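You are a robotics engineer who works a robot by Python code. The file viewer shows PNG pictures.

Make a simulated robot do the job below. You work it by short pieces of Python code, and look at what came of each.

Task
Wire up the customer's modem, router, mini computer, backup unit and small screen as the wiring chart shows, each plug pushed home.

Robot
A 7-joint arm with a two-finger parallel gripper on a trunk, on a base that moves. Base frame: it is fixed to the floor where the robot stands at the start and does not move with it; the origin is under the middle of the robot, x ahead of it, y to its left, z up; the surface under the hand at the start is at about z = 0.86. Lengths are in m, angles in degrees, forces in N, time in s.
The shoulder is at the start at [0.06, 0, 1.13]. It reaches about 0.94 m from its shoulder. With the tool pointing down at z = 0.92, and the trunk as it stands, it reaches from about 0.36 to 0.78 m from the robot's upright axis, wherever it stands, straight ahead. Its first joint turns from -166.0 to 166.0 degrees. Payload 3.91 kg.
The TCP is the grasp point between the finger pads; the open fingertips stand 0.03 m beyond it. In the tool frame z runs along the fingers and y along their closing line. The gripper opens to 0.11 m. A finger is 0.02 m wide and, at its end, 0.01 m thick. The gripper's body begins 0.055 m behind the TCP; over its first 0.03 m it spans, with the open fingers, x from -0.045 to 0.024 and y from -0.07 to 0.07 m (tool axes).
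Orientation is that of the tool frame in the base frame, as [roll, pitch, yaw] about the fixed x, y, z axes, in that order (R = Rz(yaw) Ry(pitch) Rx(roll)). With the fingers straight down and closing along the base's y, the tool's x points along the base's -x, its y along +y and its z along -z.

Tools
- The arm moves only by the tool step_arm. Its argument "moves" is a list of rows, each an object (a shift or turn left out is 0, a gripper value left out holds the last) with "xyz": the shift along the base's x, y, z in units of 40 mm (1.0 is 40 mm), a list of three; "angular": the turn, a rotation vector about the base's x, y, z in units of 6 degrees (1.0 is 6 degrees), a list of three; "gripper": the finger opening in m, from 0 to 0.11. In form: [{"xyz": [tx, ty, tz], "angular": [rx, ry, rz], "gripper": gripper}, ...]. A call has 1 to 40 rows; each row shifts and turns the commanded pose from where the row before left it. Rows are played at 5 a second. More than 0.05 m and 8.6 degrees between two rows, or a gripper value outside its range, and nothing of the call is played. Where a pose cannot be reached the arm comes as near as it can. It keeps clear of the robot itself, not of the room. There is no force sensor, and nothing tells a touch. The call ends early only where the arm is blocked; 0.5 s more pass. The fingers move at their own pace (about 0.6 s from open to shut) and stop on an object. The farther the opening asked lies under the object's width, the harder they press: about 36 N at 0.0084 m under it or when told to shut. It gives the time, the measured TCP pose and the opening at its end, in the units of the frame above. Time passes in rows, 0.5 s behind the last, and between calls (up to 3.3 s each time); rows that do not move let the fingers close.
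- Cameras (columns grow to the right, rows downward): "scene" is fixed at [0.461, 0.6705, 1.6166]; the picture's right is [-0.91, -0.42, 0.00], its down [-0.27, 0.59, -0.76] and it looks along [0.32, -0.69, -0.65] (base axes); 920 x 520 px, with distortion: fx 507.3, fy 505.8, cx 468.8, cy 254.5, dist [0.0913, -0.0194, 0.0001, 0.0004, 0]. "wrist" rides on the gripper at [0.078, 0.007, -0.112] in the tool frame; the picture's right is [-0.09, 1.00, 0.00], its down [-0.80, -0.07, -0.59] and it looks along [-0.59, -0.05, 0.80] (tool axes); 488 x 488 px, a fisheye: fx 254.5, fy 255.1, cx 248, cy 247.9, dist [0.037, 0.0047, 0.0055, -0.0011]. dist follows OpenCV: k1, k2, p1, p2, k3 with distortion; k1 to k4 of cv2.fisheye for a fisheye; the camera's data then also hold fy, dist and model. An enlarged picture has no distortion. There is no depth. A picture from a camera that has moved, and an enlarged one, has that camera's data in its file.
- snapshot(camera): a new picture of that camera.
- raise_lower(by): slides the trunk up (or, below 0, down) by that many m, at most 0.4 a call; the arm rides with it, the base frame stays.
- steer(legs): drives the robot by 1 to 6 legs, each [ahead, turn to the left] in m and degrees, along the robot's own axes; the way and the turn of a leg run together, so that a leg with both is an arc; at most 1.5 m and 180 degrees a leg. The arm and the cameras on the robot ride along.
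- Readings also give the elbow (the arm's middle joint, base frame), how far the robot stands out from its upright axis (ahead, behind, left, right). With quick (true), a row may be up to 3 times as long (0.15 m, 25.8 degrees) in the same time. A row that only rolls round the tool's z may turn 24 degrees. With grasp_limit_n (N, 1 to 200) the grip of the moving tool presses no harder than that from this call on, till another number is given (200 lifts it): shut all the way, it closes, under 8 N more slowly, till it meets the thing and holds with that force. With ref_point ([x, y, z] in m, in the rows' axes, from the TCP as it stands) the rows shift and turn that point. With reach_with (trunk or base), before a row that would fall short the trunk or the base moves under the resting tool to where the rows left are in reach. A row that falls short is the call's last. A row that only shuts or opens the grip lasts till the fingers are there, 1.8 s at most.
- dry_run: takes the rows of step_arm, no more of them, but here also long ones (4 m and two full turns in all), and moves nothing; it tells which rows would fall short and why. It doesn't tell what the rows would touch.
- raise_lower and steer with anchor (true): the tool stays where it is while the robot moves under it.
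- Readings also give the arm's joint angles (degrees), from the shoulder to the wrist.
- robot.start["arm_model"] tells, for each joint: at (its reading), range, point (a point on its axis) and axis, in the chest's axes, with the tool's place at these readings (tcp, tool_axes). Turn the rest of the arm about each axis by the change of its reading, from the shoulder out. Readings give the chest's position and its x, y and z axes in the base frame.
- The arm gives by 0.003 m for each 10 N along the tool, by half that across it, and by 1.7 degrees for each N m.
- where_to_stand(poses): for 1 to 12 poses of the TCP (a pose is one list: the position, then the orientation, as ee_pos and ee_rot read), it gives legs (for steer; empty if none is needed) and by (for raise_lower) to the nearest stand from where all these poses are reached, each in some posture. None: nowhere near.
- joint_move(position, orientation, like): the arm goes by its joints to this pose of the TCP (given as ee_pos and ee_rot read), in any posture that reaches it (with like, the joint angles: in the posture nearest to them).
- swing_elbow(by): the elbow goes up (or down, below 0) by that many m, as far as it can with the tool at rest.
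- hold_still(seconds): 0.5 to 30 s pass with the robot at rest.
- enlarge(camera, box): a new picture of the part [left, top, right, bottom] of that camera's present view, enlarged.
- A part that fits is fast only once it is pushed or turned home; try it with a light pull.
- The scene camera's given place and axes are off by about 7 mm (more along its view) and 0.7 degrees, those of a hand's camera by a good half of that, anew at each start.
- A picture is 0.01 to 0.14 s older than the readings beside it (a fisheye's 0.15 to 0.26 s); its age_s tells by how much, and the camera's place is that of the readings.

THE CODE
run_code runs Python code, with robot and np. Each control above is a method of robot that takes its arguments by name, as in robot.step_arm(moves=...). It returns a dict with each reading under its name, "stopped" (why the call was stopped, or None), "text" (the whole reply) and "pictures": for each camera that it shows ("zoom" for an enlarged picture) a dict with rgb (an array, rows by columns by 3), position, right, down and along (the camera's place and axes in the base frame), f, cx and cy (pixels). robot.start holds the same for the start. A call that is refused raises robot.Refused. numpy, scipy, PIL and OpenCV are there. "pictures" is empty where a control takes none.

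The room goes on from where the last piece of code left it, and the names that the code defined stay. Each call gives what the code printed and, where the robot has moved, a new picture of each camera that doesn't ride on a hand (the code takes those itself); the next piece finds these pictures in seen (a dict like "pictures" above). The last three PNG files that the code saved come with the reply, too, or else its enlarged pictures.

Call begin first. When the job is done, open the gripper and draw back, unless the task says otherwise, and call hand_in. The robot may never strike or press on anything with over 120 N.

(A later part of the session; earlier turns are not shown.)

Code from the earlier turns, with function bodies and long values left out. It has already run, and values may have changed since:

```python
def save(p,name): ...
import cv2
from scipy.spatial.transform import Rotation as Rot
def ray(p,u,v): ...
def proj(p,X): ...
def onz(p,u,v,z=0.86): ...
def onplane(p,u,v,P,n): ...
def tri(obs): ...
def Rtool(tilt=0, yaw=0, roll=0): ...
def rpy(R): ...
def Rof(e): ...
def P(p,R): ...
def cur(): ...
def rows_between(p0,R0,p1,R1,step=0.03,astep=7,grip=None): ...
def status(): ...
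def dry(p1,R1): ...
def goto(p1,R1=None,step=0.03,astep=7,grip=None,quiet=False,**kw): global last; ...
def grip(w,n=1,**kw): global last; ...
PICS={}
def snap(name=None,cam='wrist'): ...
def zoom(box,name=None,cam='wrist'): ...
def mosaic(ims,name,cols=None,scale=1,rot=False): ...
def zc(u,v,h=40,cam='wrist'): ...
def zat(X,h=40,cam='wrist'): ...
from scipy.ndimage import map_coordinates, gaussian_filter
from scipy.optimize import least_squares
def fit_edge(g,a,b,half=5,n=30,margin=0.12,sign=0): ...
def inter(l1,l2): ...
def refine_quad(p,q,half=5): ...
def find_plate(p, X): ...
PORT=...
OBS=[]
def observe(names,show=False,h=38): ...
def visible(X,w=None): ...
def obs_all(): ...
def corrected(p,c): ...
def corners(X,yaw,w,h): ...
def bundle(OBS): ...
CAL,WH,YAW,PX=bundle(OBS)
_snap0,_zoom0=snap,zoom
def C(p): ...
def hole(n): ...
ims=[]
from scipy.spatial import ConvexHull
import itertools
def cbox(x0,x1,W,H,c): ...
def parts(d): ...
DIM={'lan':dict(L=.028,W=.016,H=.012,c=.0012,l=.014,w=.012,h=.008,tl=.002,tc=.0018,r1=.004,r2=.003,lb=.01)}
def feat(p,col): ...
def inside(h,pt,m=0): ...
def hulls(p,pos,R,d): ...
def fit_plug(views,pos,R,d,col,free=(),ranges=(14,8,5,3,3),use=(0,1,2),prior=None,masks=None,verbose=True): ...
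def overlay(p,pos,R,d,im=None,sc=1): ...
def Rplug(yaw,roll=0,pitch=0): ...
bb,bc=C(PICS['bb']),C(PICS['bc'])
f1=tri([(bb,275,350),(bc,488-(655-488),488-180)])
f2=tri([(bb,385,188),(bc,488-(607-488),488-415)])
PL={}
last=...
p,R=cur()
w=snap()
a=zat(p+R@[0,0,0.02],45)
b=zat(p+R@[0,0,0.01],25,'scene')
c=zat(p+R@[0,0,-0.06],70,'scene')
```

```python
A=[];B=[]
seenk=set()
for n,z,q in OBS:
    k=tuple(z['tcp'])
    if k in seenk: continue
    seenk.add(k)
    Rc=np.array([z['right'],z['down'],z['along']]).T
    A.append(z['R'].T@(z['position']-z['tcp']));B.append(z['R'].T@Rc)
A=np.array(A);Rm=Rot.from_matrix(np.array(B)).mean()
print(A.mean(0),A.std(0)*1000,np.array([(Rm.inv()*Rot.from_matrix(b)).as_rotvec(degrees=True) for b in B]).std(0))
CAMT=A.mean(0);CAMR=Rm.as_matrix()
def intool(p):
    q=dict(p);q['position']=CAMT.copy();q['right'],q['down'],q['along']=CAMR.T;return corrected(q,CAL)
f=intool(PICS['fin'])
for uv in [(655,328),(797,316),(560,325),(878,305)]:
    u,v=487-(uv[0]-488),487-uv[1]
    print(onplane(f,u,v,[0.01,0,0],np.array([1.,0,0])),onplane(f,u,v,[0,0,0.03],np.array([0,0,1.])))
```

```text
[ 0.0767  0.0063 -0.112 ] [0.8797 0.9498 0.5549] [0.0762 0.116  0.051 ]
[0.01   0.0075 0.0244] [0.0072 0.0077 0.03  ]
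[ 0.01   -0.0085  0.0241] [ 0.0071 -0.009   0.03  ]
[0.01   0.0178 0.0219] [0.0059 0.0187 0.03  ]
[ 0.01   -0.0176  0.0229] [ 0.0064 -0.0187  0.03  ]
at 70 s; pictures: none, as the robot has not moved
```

```python
byv={}
for n,z,q in OBS: byv.setdefault(tuple(z['tcp']),[]).append((n,z,q))
for k,l in byv.items():
    z=l[0][1]; off=z['R'].T@(z['position']-z['tcp'])
    s=''
    for n,z,q in l:
        zc_=C(z); e=np.array([-np.sin(YAW['pc']),np.cos(YAW['pc']),0]);nn=np.cross(e,[0,0,1.])
        Xs=np.mean([onplane(zc_,u,v,PORT[n],nn) for u,v in q],0)-PORT[n]
        s+=' %s(%.1f,%.1f)'%(n,Xs[1]*1000,Xs[2]*1000)
    Rc=np.array([z['right'],z['down'],z['along']]).T
    print(np.round(k,2),'off tool',np.round((off-[0.078,0.007,-0.112])*1000,1),'base',np.round(z['R']@(off-[0.078,0.007,-0.112])*1000,1),np.round(Rot.from_matrix(z['R'].T@Rc@CAMR.T).as_rotvec(degrees=True),2),s)
```

```text
[ 0.86 -0.11  0.93] off tool [ 0.8  1.1 -0.9] base [-1.2  1.1  0.2] [ 0.03 -0.05 -0.03]  pcS(1.9,0.5) pcU(1.8,0.4) bk(3.1,0.8) rL2(3.6,0.0)
[ 0.84 -0.1   0.99] off tool [-1.3 -2.1 -0.2] base [ 1.2 -2.1  0.7] [-0.1  -0.11 -0.04]  pcS(-0.6,-0.1) pcU(-0.6,-0.1)
[ 0.85 -0.1   0.97] off tool [-0.3 -2.2  0.1] base [ 1.5 -1.7  0.1] [-0.13 -0.13 -0.07]  pcS(-0.1,-1.1) pcU(-0.0,-1.1) pcL(0.0,-1.1)
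[ 0.85 -0.1   0.99] off tool [-2.3  0.7 -0.3] base [ 1.8 -0.4  1.5] [ 0.08  0.03 -0.03]  pcS(-0.0,0.8) pcU(-0.2,0.9) pcL(-0.3,0.9)
[ 0.85 -0.1   0.99] off tool [-2.7  0.3  0.2] base [ 2.3 -0.4  1.3] [0.12 0.09 0.04]  pcU(0.2,-0.1) pcL(0.2,-0.1) rL2(0.1,-0.2) rL1(0.1,-0.2)
[ 0.85 -0.1   0.99] off tool [-1.2 -0.7  0.6] base [ 1.3 -0.6  0.5] [-0.12 -0.06 -0.04]  pcS(0.9,0.5) pcU(0.8,0.5) bk(1.2,0.5)
[ 0.85 -0.1   1.02] off tool [-0.7 -1.5 -0.1] base [ 0.7 -1.5  0.3] [-0.09 -0.08 -0.02]  pcS(0.2,0.1) pcU(0.2,0.2) pcL(0.2,0.3)
[ 0.86 -0.03  0.95] off tool [-1.2 -0.7  0.3] base [ 1.1 -0.7  0.5] [0.1  0.04 0.12]  pcL(-0.1,0.9) rL1(-0.6,0.9)
[0.86 0.1  0.95] off tool [-1.5 -1.7 -0.9] base [ 0.7 -1.7  1.6] [0.15 0.03 0.15]  pcU(-1.3,0.9) rL2(-1.1,0.9) rL1(-1.1,0.9)
[0.86 0.17 0.95] off tool [-1.5 -1.1 -0.2] base [ 1.1 -1.1  1. ] [-0.12 -0.04 -0.1 ]  pcL(-0.4,-0.4) rW(0.1,-0.4)
[0.86 0.23 0.95] off tool [-1.6  0.3 -0.1] base [1.3 0.3 1. ] [-0.01  0.02 -0.11]  rW(1.1,0.1)
[0.86 0.34 0.95] off tool [-1.6 -0.6  0. ] base [ 1.3 -0.6  0.9] [ 0.21 -0.02  0.08]  rL1(0.4,0.0) mo(0.3,0.1)
[0.85 0.32 0.99] off tool [-0.2 -0.6  1.7] base [ 1.1 -0.3 -1.4] [-0.09  0.13  0.08]  rL1(0.1,-1.2) mo(-0.3,-1.3)
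[0.85 0.3  0.98] off tool [-0.4  0.4 -0. ] base [0.1 0.5 0.2] [-0.03  0.03  0.03]  rW(-0.1,-0.3) mo(0.3,-0.3)
[0.85 0.15 0.99] off tool [-1.7 -1.  -0.1] base [ 1.8 -0.4  0.9] [0.08 0.16 0.06]  rL1(-0.4,-0.0) rW(-0.5,-0.0)
[ 0.86 -0.16  0.95] off tool [-0.1 -0.2  0.4] base [ 0.3 -0.2 -0.2] [0.06 0.05 0.11]  pcS(-0.3,-1.0)
[ 0.86 -0.3   0.95] off tool [-2.2 -2.4  0.8] base [ 2.3 -2.4  0.6] [-0.01  0.04 -0.02]  sc(0.0,-0.0)
[ 0.85 -0.28  0.99] off tool [-2.6 -0.3 -0.3] base [ 1.9 -1.2  1.4] [-0.01 -0.01 -0.12]  pcS(0.5,-0.6) bk(0.2,-0.3)
[ 0.84 -0.39  0.99] off tool [-2.1 -0.5 -0.3] base [ 1.7 -0.5  1.1] [-0.03  0.03 -0.  ]  pcS(0.0,-0.3)
[ 0.84 -0.39  0.99] off tool [-1.7 -0.6 -0. ] base [ 1.5 -0.6  0.7] [-0.07 -0.16 -0.08]  sc(0.6,-0.6) bk(0.2,-0.4)
at 70 s; pictures: none, as the robot has not moved
```

```python
OBS=[o for o in OBS if tuple(np.round(o[1]['tcp'],2))!=(0.86,-0.11,0.93)]
CAL,WH,YAW,PX=bundle(OBS)
for n in PX: PORT[n]=PX[n].copy()
CMD=list(cur()); ERR=[]
def play(rows,quiet=False,log=True,**kw):
    global last
    while rows:
        ch=rows[:40];rows=rows[40:]
        last=robot.step_arm(moves=ch,**kw)
        for r_ in ch:
            CMD[0]=CMD[0]+np.array(r_.get('xyz',[0,0,0]))*0.04
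            CMD[1]=Rot.from_rotvec(np.array(r_.get('angular',[0,0,0]))*6.,degrees=True).as_matrix()@CMD[1]
        if last['stopped']: break
    p,R=cur();e=p-CMD[0];ae=Rot.from_matrix(R@CMD[1].T).as_rotvec(degrees=True)
    bad=last['stopped'] or np.linalg.norm(e)>0.004 or np.linalg.norm(ae)>1.8
    if log and not bad: ERR.append(np.r_[e*1000,ae])
    if not quiet or bad: print('cmd',CMD[0],'meas-cmd',np.round(e*1000,1),np.round(ae,1),'w',last['gripper_width'],'q',np.round(last['joint angles']).astype(int),'el z',last['elbow'][2],('STOP '+last['text']) if last['stopped'] else '')
    if last['stopped']: raise RuntimeError('stopped')
    return last
def path(wps,step=0.03,astep=7,start=None):
    p0,R0=start or CMD;rows=[]
    for wp in wps:
        p1,R1=np.array(wp[0],float),(R0 if wp[1] is None else wp[1])
        rows+=rows_between(p0,R0,p1,R1,step,astep,wp[2] if len(wp)>2 else None);p0,R0=p1,R1
    return rows
def mv(p,R=None,step=0.03,astep=7,grip=None,**kw): return play(path([(p,R,grip)],step,astep),**kw)
def rel(d,step=0.03,**kw): return mv(CMD[0]+np.array(d),None,step,**kw)
def setgrip(w,n=1,**kw): return play([{'gripper':float(w)} for _ in range(n)],**kw)
def settle(s=0.5):
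    global last
    last=robot.hold_still(seconds=s)
def resync(n=None):
    if n==0 or not ERR:
        CMD[0],CMD[1]=cur()
    else:
        E=np.array(ERR[-(n or 1000):]);m=E.mean(0);print('resync',len(E),np.round(m,2),'sd',np.round(E.std(0),2))
        CMD[0]=CMD[0]+m[:3]/1000;CMD[1]=Rot.from_rotvec(m[3:],degrees=True).as_matrix()@CMD[1]
    ERR.clear()
def check(wps):
    print(robot.dry_run(moves=path(wps,0.3,40))['text'])
ZT=0.860
DIM['lan'].update(L=.0272,W=.015,H=.012,l=.0135,w=.012,h=.008,lb=.009,r1=.004,r2=.003)
b2=np.array([0.7733,0.149,0.867]);ax=Rplug(47)[:,0];c=b2-ax*0.0135
for dp,yw in (([0.02,0,0.1],20),([0,0.02,0.09],30),([-0.02,0,0.1],40),([0,-0.02,0.09],55),([0.01,0.01,0.11],40),([0,0,0.10],47),([0,0,0.085],47)):
    mv(c+dp,Rtool(0,yw),grip=0.026)
resync()
settle()
a=zat(c,45);PICS['bd']=a
PL['b2']=fit_plug([C(a)],b2,Rplug(47,90),DIM['lan'],'blue',ranges=(20,14,8,5,3,3))
mosaic([snap(),overlay(C(a),*PL['b2'])],'m.png',rot=True)
```

```text
cam [-2.7734 -0.7307 -0.3745] [ 0.138   0.0379 -0.2311] sd [0.3696 0.6031 0.3728] [0.0464 0.0358 0.0239]
wh [28.0752 20.0785] yaw {'bk': np.float64(-1.42), 'mo': np.float64(-1.49), 'pc': np.float64(-1.42), 'r': np.float64(-1.43), 'sc': np.float64(-1.38)} [0.1158 0.1321 0.0543 0.0749 0.1593]
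pcS [ 0.9049 -0.1573  0.9089] [0.3639 0.3704 0.596 ]
pcU [ 0.9065 -0.0972  0.9089] [0.3577 0.3692 0.5955]
pcL [ 0.908  -0.0372  0.9089] [0.3644 0.3661 0.5984]
bk [ 0.9021 -0.2774  0.9088] [0.4046 0.4055 0.6088]
sc [ 0.8976 -0.4473  0.9091] [0.4892 0.4616 0.6773]
rL2 [0.9111 0.0829 0.9088] [0.3769 0.3746 0.6002]
rL1 [0.9125 0.1379 0.9088] [0.3843 0.375  0.6045]
rW [0.9141 0.2128 0.909 ] [0.4101 0.3828 0.6155]
mo [0.9183 0.3481 0.9085] [0.442  0.4145 0.6168]
px rms [0.09 0.09 0.03 0.08 0.06 0.12 0.07 0.07 0.11 0.14 0.15 0.2  0.09 0.05 0.06 0.05 0.07 0.05 0.05 0.16 0.05 0.09 0.04 0.09 0.04 0.14 0.19 0.08 0.18
 0.1  0.1  0.05 0.13 0.05 0.08 0.06 0.06 0.05 0.05 0.06 0.03]
view noise mm [0.2645 0.453  0.5312] deg [0.019  0.0113 0.0332]
cmd [0.7841 0.1391 0.967 ] meas-cmd [-0.1 -2.4 -1. ] [-0.   0.1  0.4] w 0.0259 q [-32  38 -11 102  10  42  -4] el z 1.4082 
cmd [0.7641 0.1591 0.957 ] meas-cmd [0.8 1.2 1.3] [-0.2 -0.   0.2] w 0.0259 q [-33  37  -8 104   8  39  -9] el z 1.4095 
cmd [0.7441 0.1391 0.967 ] meas-cmd [ 2.7 -0.9  1.1] [ 0.1 -0.2  0.4] w 0.0259 q [-30  33  -6 110   5  37 -19] el z 1.4279 
cmd [0.7641 0.1191 0.957 ] meas-cmd [0.5 0.4 0.1] [0.  0.  0.1] w 0.0259 q [-24  35  -2 108   1  37 -33] el z 1.4177 
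cmd [0.7741 0.1491 0.977 ] meas-cmd [0.  0.3 0.9] [-0.1  0.2 -0.1] w 0.0259 q [-30  36  -5 102   4  42 -18] el z 1.4162 
cmd [0.7641 0.1391 0.967 ] meas-cmd [ 0.7 -0.4  1.8] [ 0.  -0.1  0.3] w 0.0259 q [-28  35  -3 106   3  39 -25] el z 1.4186 
cmd [0.7641 0.1391 0.952 ] meas-cmd [ 1.4 -0.8  0.5] [ 0.  -0.1  0.2] w 0.0259 q [-27  37  -3 106   3  37 -25] el z 1.4119 
resync 7 [ 0.86 -0.4   0.67 -0.05 -0.04  0.21] sd [0.89 1.08 0.85 0.09 0.13 0.16]
n 157 med px 0.41 pos [0.7723 0.151  0.8666] rpy [93.3 -0.5 47.5] {}
at 77 s; pictures: scene, m.png
```

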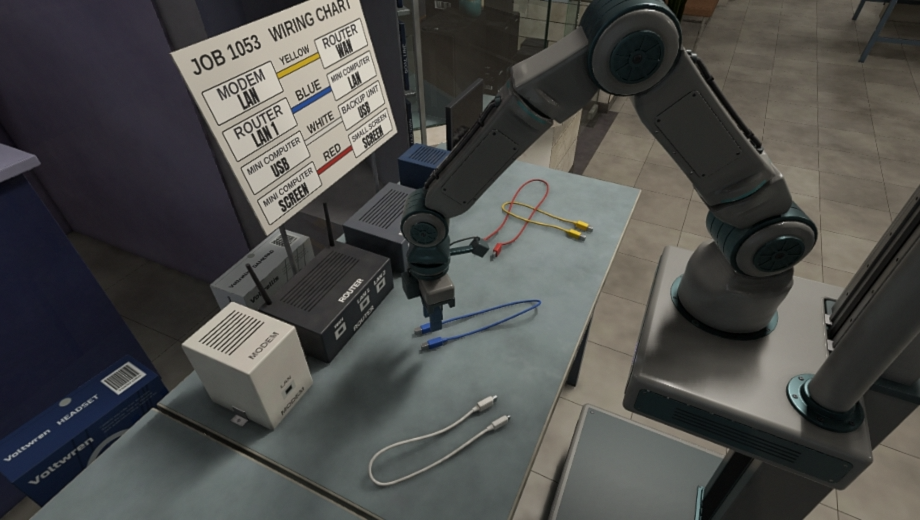

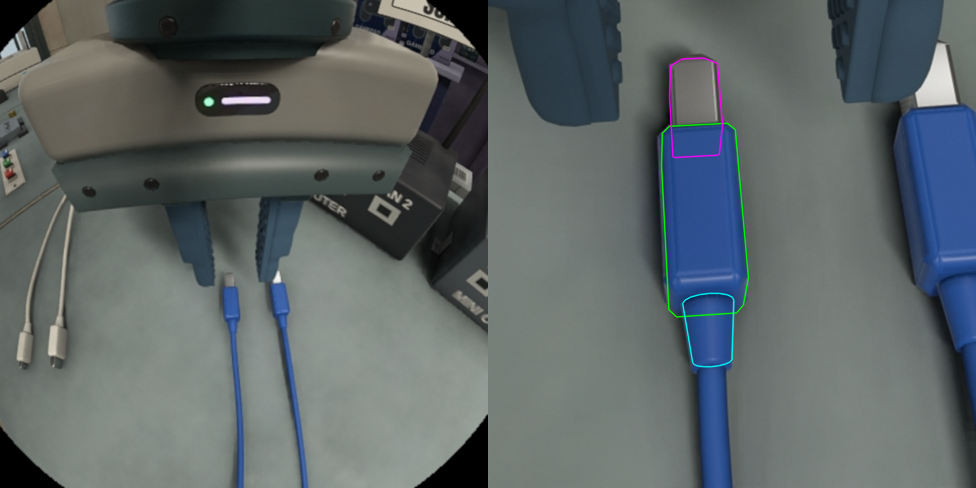

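```python
CAMT[1]=0.0068
def snap(name=None,cam='wrist'):
    p=_snap0(name,cam);p['cmd']=(CMD[0].copy(),CMD[1].copy());p['cam']=cam;p['gw']=last['gripper_width'];return p
def zoom(box,name=None,cam='wrist'):
    p=_zoom0(box,name,cam);p['cmd']=(CMD[0].copy(),CMD[1].copy());p['gw']=last['gripper_width'];return p
def CC(p):
    q=dict(p);P_,R_=p['cmd'];q['position']=P_+R_@CAMT;q['right'],q['down'],q['along']=(R_@CAMR).T;return corrected(q,CAL)
def arc(piv,axis,ang,lift=0,n=None,start=None):
    p0,R0=start or CMD;n=n or int(np.ceil(abs(ang)/5));w=[]
    for k in range(1,n+1):
        Q=Rot.from_rotvec(np.array(axis)*ang*k/n,degrees=True).as_matrix()
        w.append((piv+Q@(p0-piv)+np.array([0,0,lift*k/n]),Q@R0))
    return w
a=zat(c,45)
pos,R,d=fit_plug([CC(a)],*PL['b2'],'blue',prior=lambda p,R,d:np.array([(p[2]-0.8675)/0.0002,R[2,0]/0.003,R[2,2]/0.003]))
yaw=rpy(R)[2];ax=Rplug(yaw)[:,0];nl=Rplug(yaw)[:,1];c=pos-ax*0.0135
g=np.array([c[0],c[1],ZT+0.009+0.03])
piv=np.array([c[0],c[1],ZT])+nl*0.006
wps=arc(piv,-ax,50,0.0025,start=(g,Rtool(0,yaw)))
print(wps[-1][1][:,2]);check([(g,Rtool(0,yaw))]+wps)
mv(g+[0,0,0.02],Rtool(0,yaw));mv(g,step=0.01)
a=zat(c,45)
setgrip(0,grasp_limit_n=15,log=False)
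b=zat(c,45);s=zat(c,40,'scene')
mosaic([a,b],'m.png',rot=True);save(s,'s.png')
```

```text
n 158 med px 0.41 pos [0.7719 0.1527 0.8675] rpy [93.3  0.  47.4] {}
[ 0.564  -0.5184 -0.6428]
every row is in reach
cmd [0.7628 0.1428 0.919 ] meas-cmd [ 1.1  1.4 -0.4] [-0.1 -0.1 -0.1] w 0.0259 q [-28  40  -3 106   3  33 -24] el z 1.3956 
cmd [0.7628 0.1428 0.899 ] meas-cmd [-0.3  0.3 -0.3] [-0.1 -0.1 -0.1] w 0.0259 q [-27  43  -2 106   3  31 -24] el z 1.3832 
cmd [0.7628 0.1428 0.899 ] meas-cmd [-0.2  1.8  0.7] [-0.1 -0.1 -0.1] w 0.0124 q [-28  43  -2 106   3  31 -24] el z 1.3832
at 80 s; pictures: scene, m.png, s.png
```

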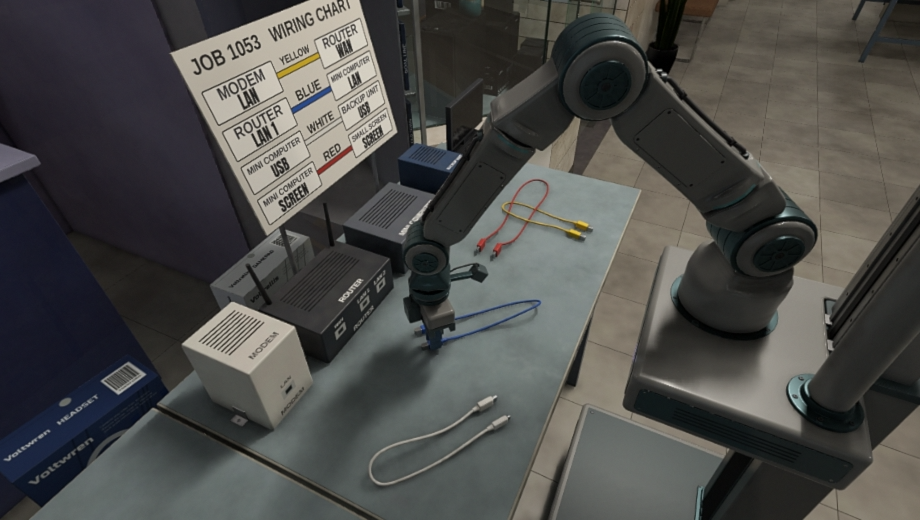

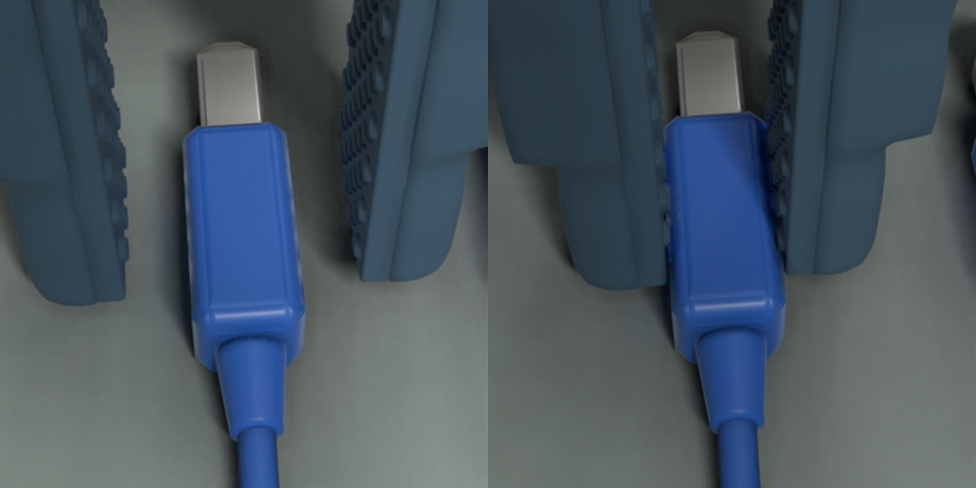

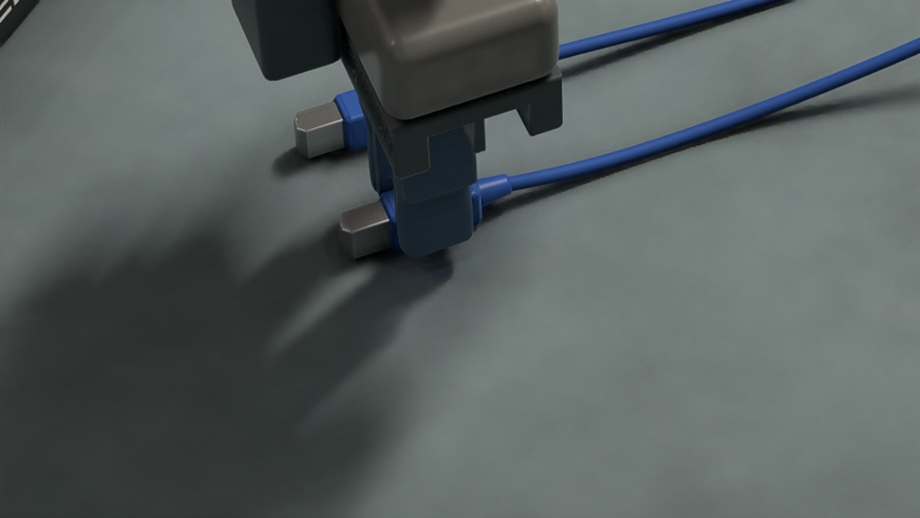

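```python
play(path(wps),log=False); settle()
w=snap();b=zat(c,45);s=zat(c+[0,0,0.02],70,'scene')
mosaic([w,b],'m.png',rot=True);save(s,'s.png')
```

```text
cmd [0.7392 0.1645 0.8922] meas-cmd [-0.7  0.2  0.3] [ 0.1 -0.1 -0.1] w 0.0124 q [-86  66 -50 111 -12  24  21] el z 1.2634
at 83 s; pictures: scene, m.png, s.png
```

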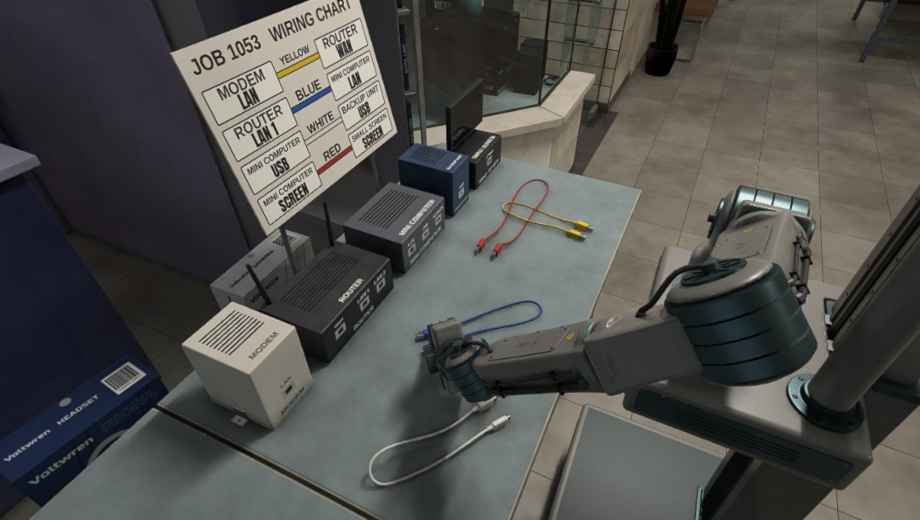

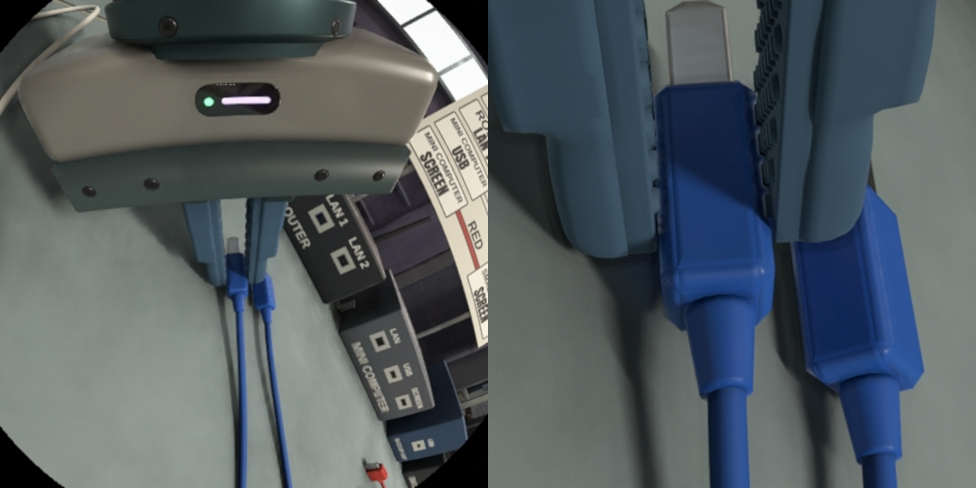

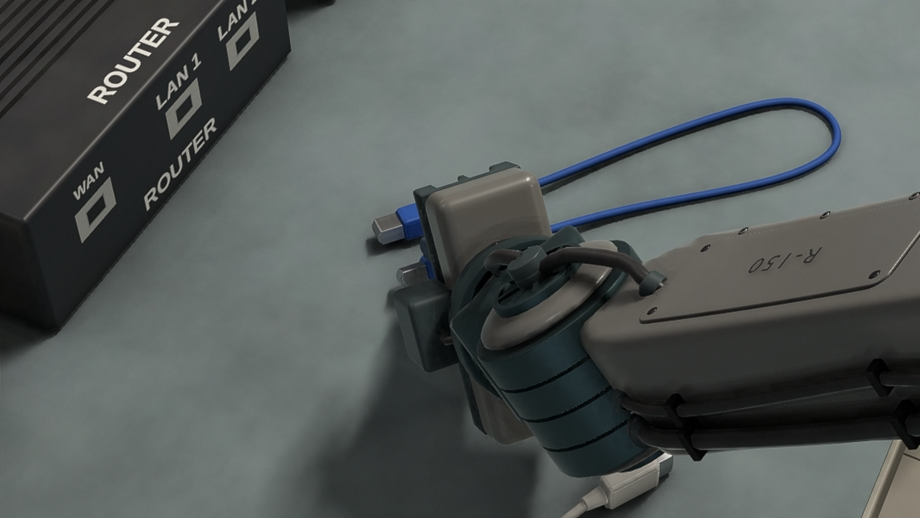

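```python
tz=CMD[1][:,2]
mv(CMD[0]+[0,0,0.0015],grip=0.018,log=False)
b=zat(c,45)
mv(CMD[0]-tz*0.012+[0,0,0.002],step=0.003,log=False); b2_=zat(c,45)
mv(CMD[0]-tz*0.02+[0,0,0.02],step=0.02)
mv(c+[0,0,0.085],Rtool(0,yaw),grip=0.035);settle()
a=zat(c,50);PICS['be']=a
mosaic([b,b2_,a],'m.png',rot=True)
```

```text
cmd [0.7392 0.1645 0.8937] meas-cmd [ 0.7 -0.9 -0.3] [-0.1 -0.2 -0.3] w 0.0181 q [-86  66 -50 111 -13  24  21] el z 1.2628 
cmd [0.7325 0.1707 0.9034] meas-cmd [-0.6 -0.1 -0.6] [ 0.1  0.  -0.2] w 0.0183 q [-88  64 -50 112 -13  25  21] el z 1.2694 
cmd [0.7212 0.1811 0.9362] meas-cmd [-1.  -0.9 -0.8] [ 0.1  0.  -0.2] w 0.0183 q [-90  60 -52 113 -14  29  20] el z 1.3018 
cmd [0.7628 0.1428 0.9525] meas-cmd [ 0.4 -0.3 -1. ] [ 0.1 -0.1 -0.2] w 0.0353 q [-31  37  -8 106   8  37 -28] el z 1.4133
at 89 s; pictures: scene, m.png
```

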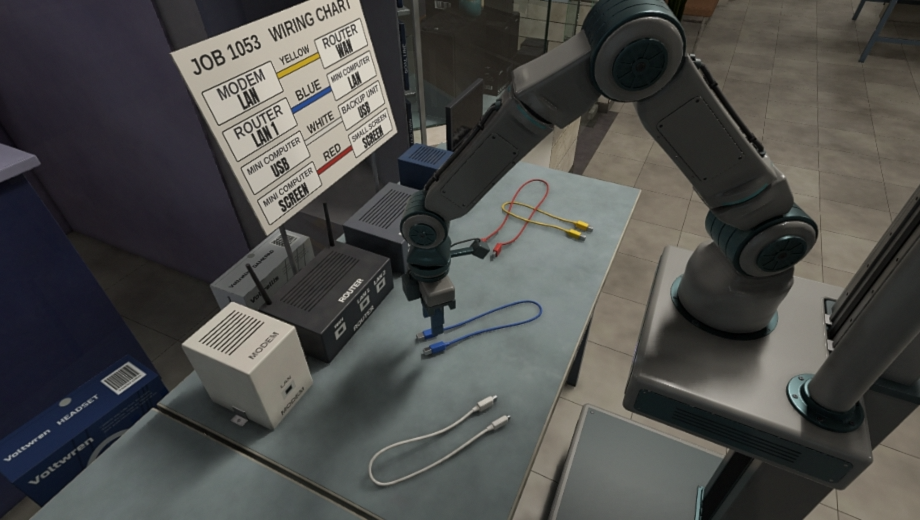

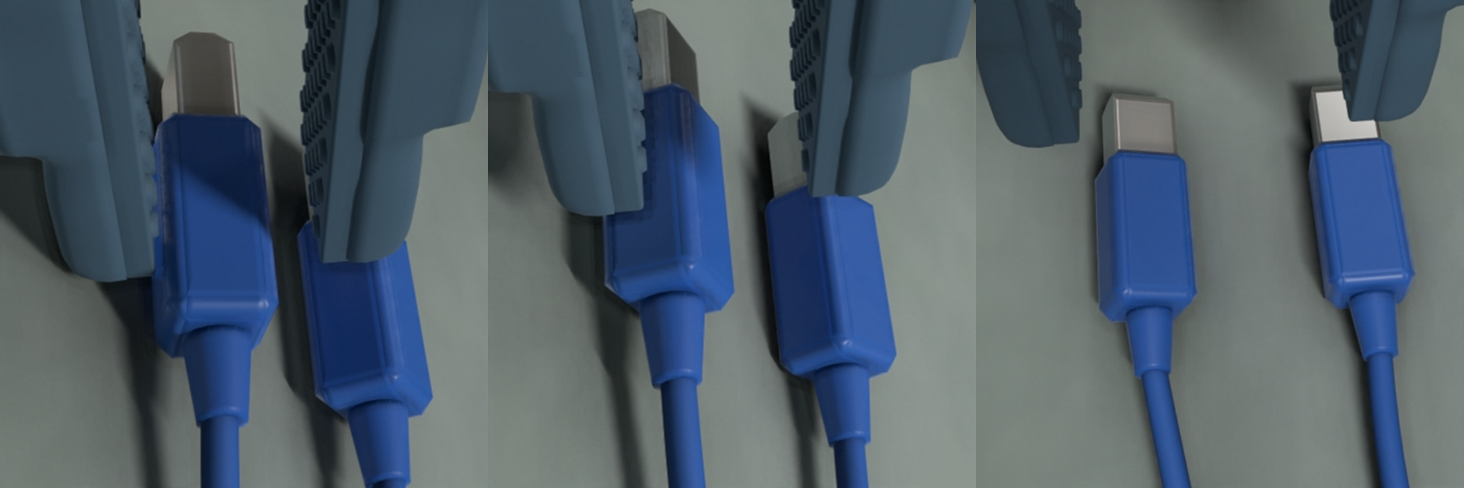

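```python
mv(c+[0.0,-0.01,0.085],Rtool(35,yaw-10),grip=0.08);settle()
a2=zat(c-nl*0.015,55);PICS['bf']=a2
mv(c+[0.01,-0.02,0.09],Rtool(30,yaw-55));settle()
a3=zat(c-nl*0.015,55);PICS['bg']=a3
V=[C(PICS[k]) for k in('be','bf','bg')]
p2=onz(V[0],487-(1145-976),487-170,0.868);p1=onz(V[0],487-(1352-976),487-160,0.868);print(p1,p2)
DIM['lan'].update(W=.0145,H=.013)
PL['b2']=fit_plug(V,p2,Rplug(48,0),DIM['lan'],'blue',free=('L','W','H','l','w','h'),ranges=(20,14,8,5,3,3))
PL['b1']=fit_plug(V,p1,Rplug(48,0),DIM['lan'],'blue',free=('L','W','H','l','w','h'),ranges=(20,14,8,5,3,3))
mosaic([overlay(p,*PL['b2'],im=overlay(p,*PL['b1'])) for p in V]+V,'m.png',3,rot=True)
```

```text
cmd [0.7628 0.1328 0.9525] meas-cmd [-0.8 -1.6 -0.7] [ 0.2 -0.2 -0.4] w 0.0798 q [  6  35  30 130  16 -15 -39] el z 1.4235 
cmd [0.7728 0.1228 0.9575] meas-cmd [ 0.4 -0.5 -0.1] [ 0.1 -0.3 -0.1] w 0.0798 q [-35  32  -6 123  92 -15 -57] el z 1.4332 
[0.7897 0.1302 0.868 ] [0.7622 0.1573 0.868 ]
n 452 med px 0.37 pos [0.7621 0.1584 0.8706] rpy [20.2  0.1 48.4] {'L': np.float64(27.06), 'W': np.float64(13.97), 'H': np.float64(12.51), 'l': np.float64(13.06), 'w': np.float64(11.16), 'h': np.float64(8.72)}
n 395 med px 0.29 pos [0.7904 0.1324 0.8687] rpy [ 1.8 -0.1 47.6] {'L': np.float64(26.97), 'W': np.float64(14.27), 'H': np.float64(12.14), 'l': np.float64(11.11), 'w': np.float64(10.29), 'h': np.float64(10.1)}
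at 93 s; pictures: scene, m.png
```

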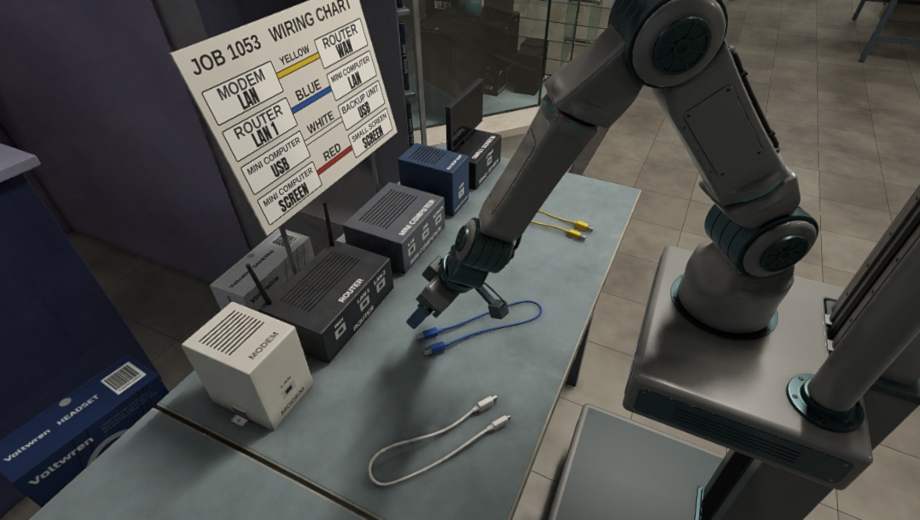

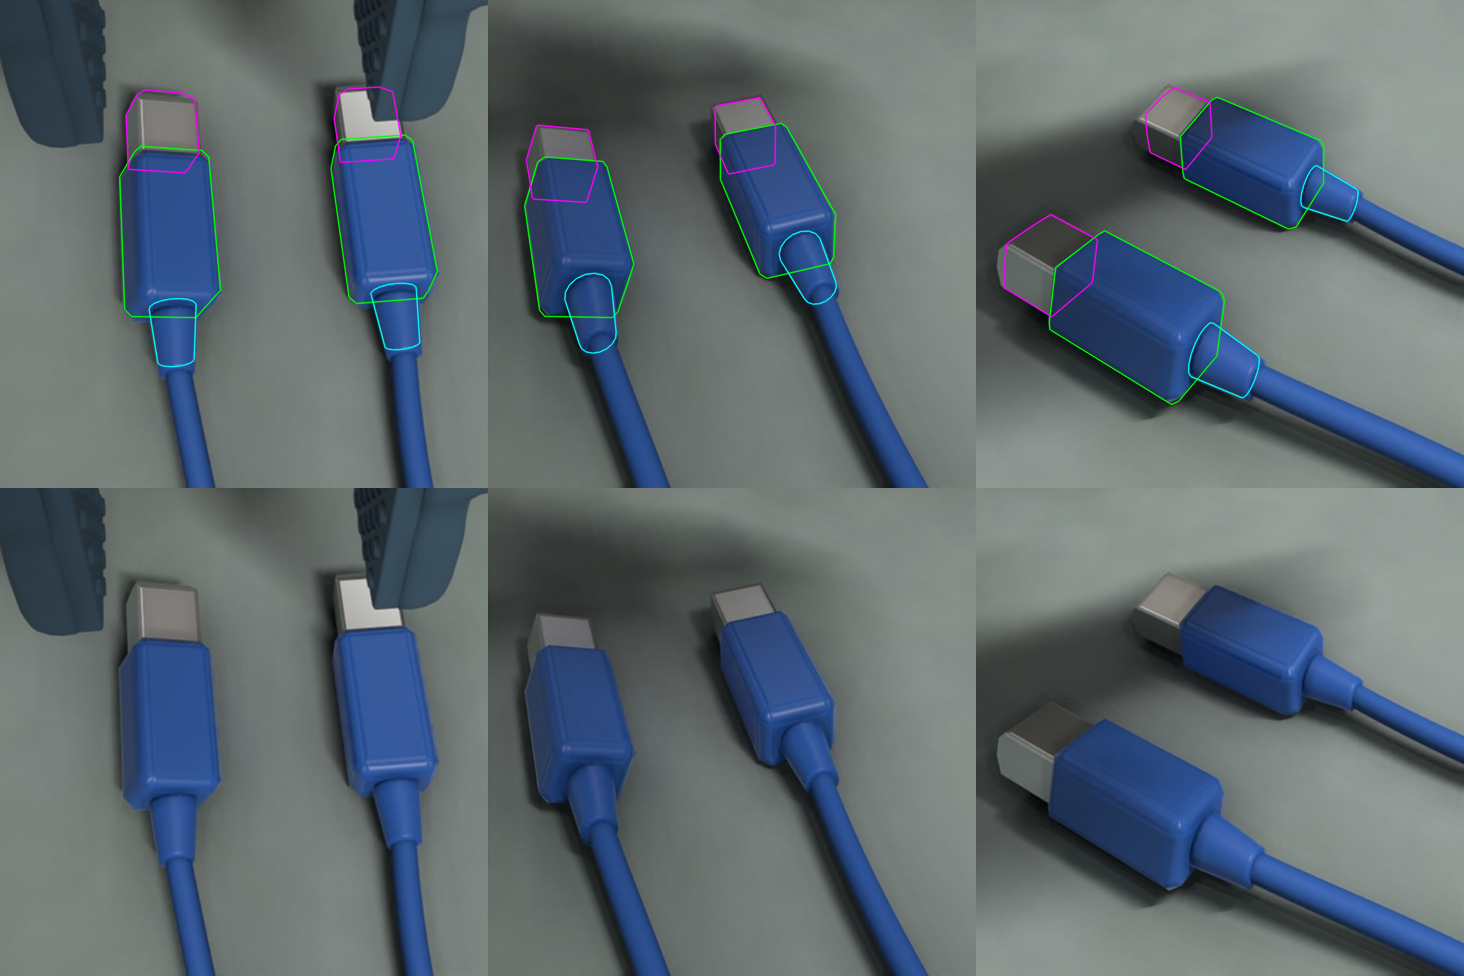

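```python
mv([0.70,0.05,1.02],Rtool(10,0));settle()
SOBS=[]
SCAL=np.zeros(6)
ims=[]
for n in PORT:
    z=zat(PORT[n],22,'scene'); q,e=find_plate(z,PORT[n]); print(n,e,end='; ')
    im=z['rgb'].copy()
    if q is not None and e<0.8:
        SOBS.append((n,z,q))
        for c_ in q: cv2.circle(im,tuple(int(round(x)) for x in c_),3,(255,0,0),1)
    ims.append(im[:,200:720])
mosaic(ims,'m.png',5,scale=0.6)
def sres(x): return np.concatenate([(proj(corrected(z,x),corners(PORT[n],YAW['pc'],*WH))-q).ravel() for n,z,q in SOBS]+[x[:3]/0.01,x[3:]/0.015])
s=least_squares(sres,np.zeros(6),x_scale=1e-3,loss='soft_l1');SCAL=s.x
print(SCAL[:3]*1000,np.degrees(SCAL[3:]),z['f']);print(np.round(s.fun[:-6].reshape(-1,4,2).mean(1),2))
```

```text
cmd [0.7  0.05 1.02] meas-cmd [-1.2 -0.4 -0.8] [ 0.1 -0.3  0. ] w 0.0798 q [  11   18   34  129  150  -29 -134] el z 1.4787 
pcS 0.12331107815226201; pcU 0.11258877819084188; pcL 0.11736095803032773; bk 0.04758883587117822; sc 9; rL2 0.09400424680819489; rL1 0.07580470868670851; rW 0.08597787486932466; mo 0.07114510672469614; [ 4.4887 -1.0646 -1.4139] [-0.7919  0.3523  0.1946] 5962.7
[[ 0.12 -0.16]
 [-0.04  0.17]
 [ 0.    0.43]
 [-0.52 -0.73]
 [ 0.11  0.56]
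 [ 0.17  0.54]
 [ 2.51 -0.73]
 [-1.44 -0.22]]
at 95 s; pictures: scene, m.png
```

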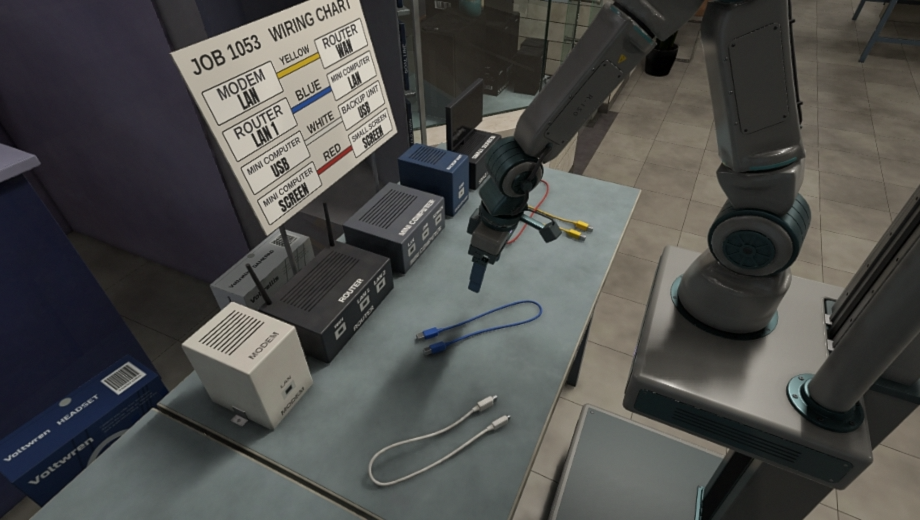

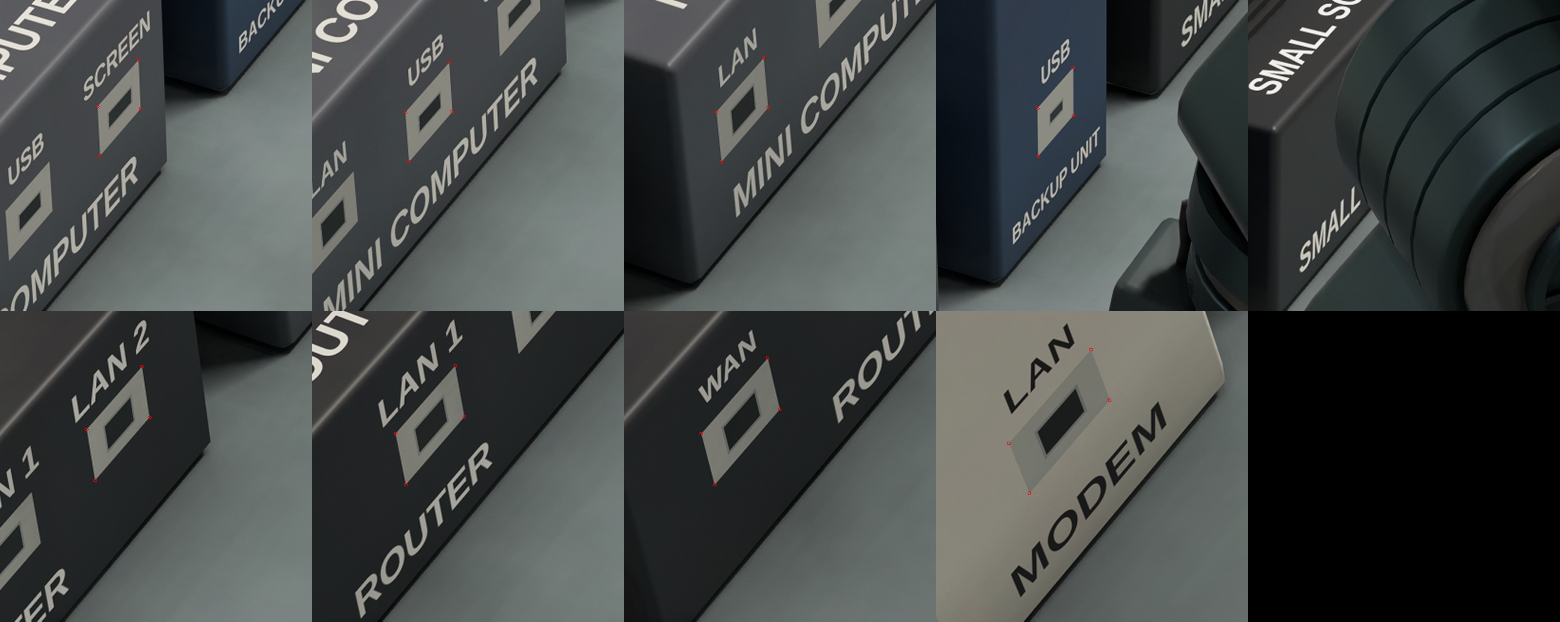

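```python
def CS(p): return corrected(p,SCAL)
mv([0.70,0.05,1.20],Rtool(0,0))
last=robot.raise_lower(by=-0.12);print(last['text'])
def posture(p,R,like):
    global last
    last=robot.joint_move(position=[float(x) for x in p],orientation=[float(x) for x in rpy(R)],like=like)
    CMD[0],CMD[1]=np.array(p,float),R.copy();ERR.clear()
    print(last['ee_pos'],last['ee_rot'],last['joint angles'],last['elbow'],last['stopped'])
posture([0.72,0.08,1.06],Rtool(0,0),[-20,15,0,110,0,55,-20])
```

```text
cmd [0.7  0.05 1.2 ] meas-cmd [-0.9  0.1 -0.6] [ 0.2 -0.1  0. ] w 0.0798 q [  52   22   86  108  158  -71 -140] el z 1.4802 
t: 98.8
ee_pos: [0.6998, 0.0503, 1.0792]
ee_rot: [179.9, 0.0, -180.0]
gripper_width: 0.0798
joint angles: [52.2, 21.7, 85.3, 108.3, 157.2, -71.2, -139.6]
elbow: [0.4311, -0.1613, 1.363]
trunk travel left (down, up): [-0.455, 0.155]
robot x, y, heading: [0.2503, -0.0758, -0.1]
stands out: [0.503, 0.25, 0.258, 0.258]
chest position: [0.2512, -0.072, 1.0125]
chest axes: [[1.0, -0.0012, -0.0001], [0.0012, 1.0, -0.0001], [0.0001, 0.0001, 1.0]]
[0.7212, 0.08, 1.0611] [179.9, -0.2, -180.0] [-48.1, 11.4, -31.7, 104.9, 6.7, 65.5, 14.0] [0.3981, -0.0054, 1.3779] None
at 105 s; pictures: scene
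```

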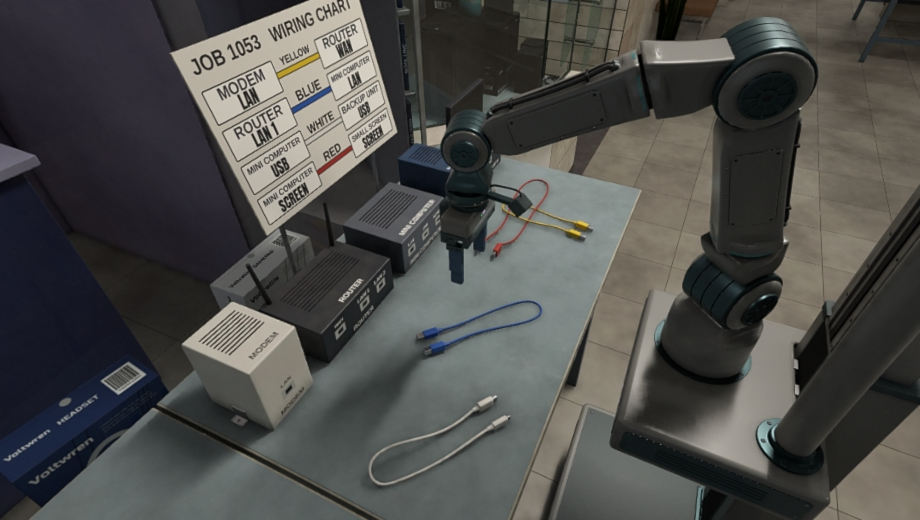

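```python
ZT=0.8612
DIM['lan'].update(L=.0271,W=.0143,H=.0125,l=.0135,w=.0118,h=.008,lb=.0095)
TILT=30
def flatprior(zc_,sz=0.0005,sp=0.03,sr=None):
    def f(p,R,d):
        r=[(p[2]-zc_)/sz,R[2,0]/sp]
        if sr: r.append(R[2,1]/sr)
        return np.array(r)
    return f
def gpose(pos,yaw,back=0.013,tilt=TILT,clear=0.001):
    R=Rtool(tilt,yaw);ax=Rplug(yaw)[:,0];t=np.radians(tilt)
    tip=pos-ax*back;tip[2]=ZT+clear+0.01*np.sin(t)
    return tip-R[:,2]*0.03,R
pos,R,d=PL['b1'];yaw=rpy(R)[2]
g,Rg=gpose(pos,yaw)
mv(g+[0,0,0.08],Rg,grip=0.027);mv(g+[0,0,0.03]);settle()
a=zat(pos-R[:,0]*0.012,42);s=zat(pos,22,'scene')
pos,R,d=fit_plug([CC(a)],pos,R,DIM['lan'],'blue',prior=flatprior(0.8680),ranges=(20,14,8,5,3,3))
print(fit_plug([C(a),CS(s)],pos,R,DIM['lan'],'blue',ranges=(14,8,5,3,3))[0])
mosaic([overlay(CC(a),pos,R,d)[::-1,::-1],overlay(CS(s),pos,R,d)],'m.png')
```

```text
cmd [0.7715 0.1117 0.9732] meas-cmd [-0.1 -0.   0.5] [-0.2 -0.1  0.1] w 0.0397 q [-25  14 -10 120  44  26 -70] el z 1.3696 
cmd [0.7715 0.1117 0.9232] meas-cmd [ 0.1 -0.8  1. ] [-0.2 -0.1  0.1] w 0.0278 q [-19  20  -4 123  56  20 -83] el z 1.3546 
n 177 med px 0.26 pos [0.7935 0.1369 0.865 ] rpy [ 0.1 -1.5 47.1] {}
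n 229 med px 0.45 pos [0.7922 0.1354 0.8659] rpy [-0.1 -1.3 47.2] {}
[0.7922 0.1354 0.8659]
at 109 s; pictures: scene, m.png
```

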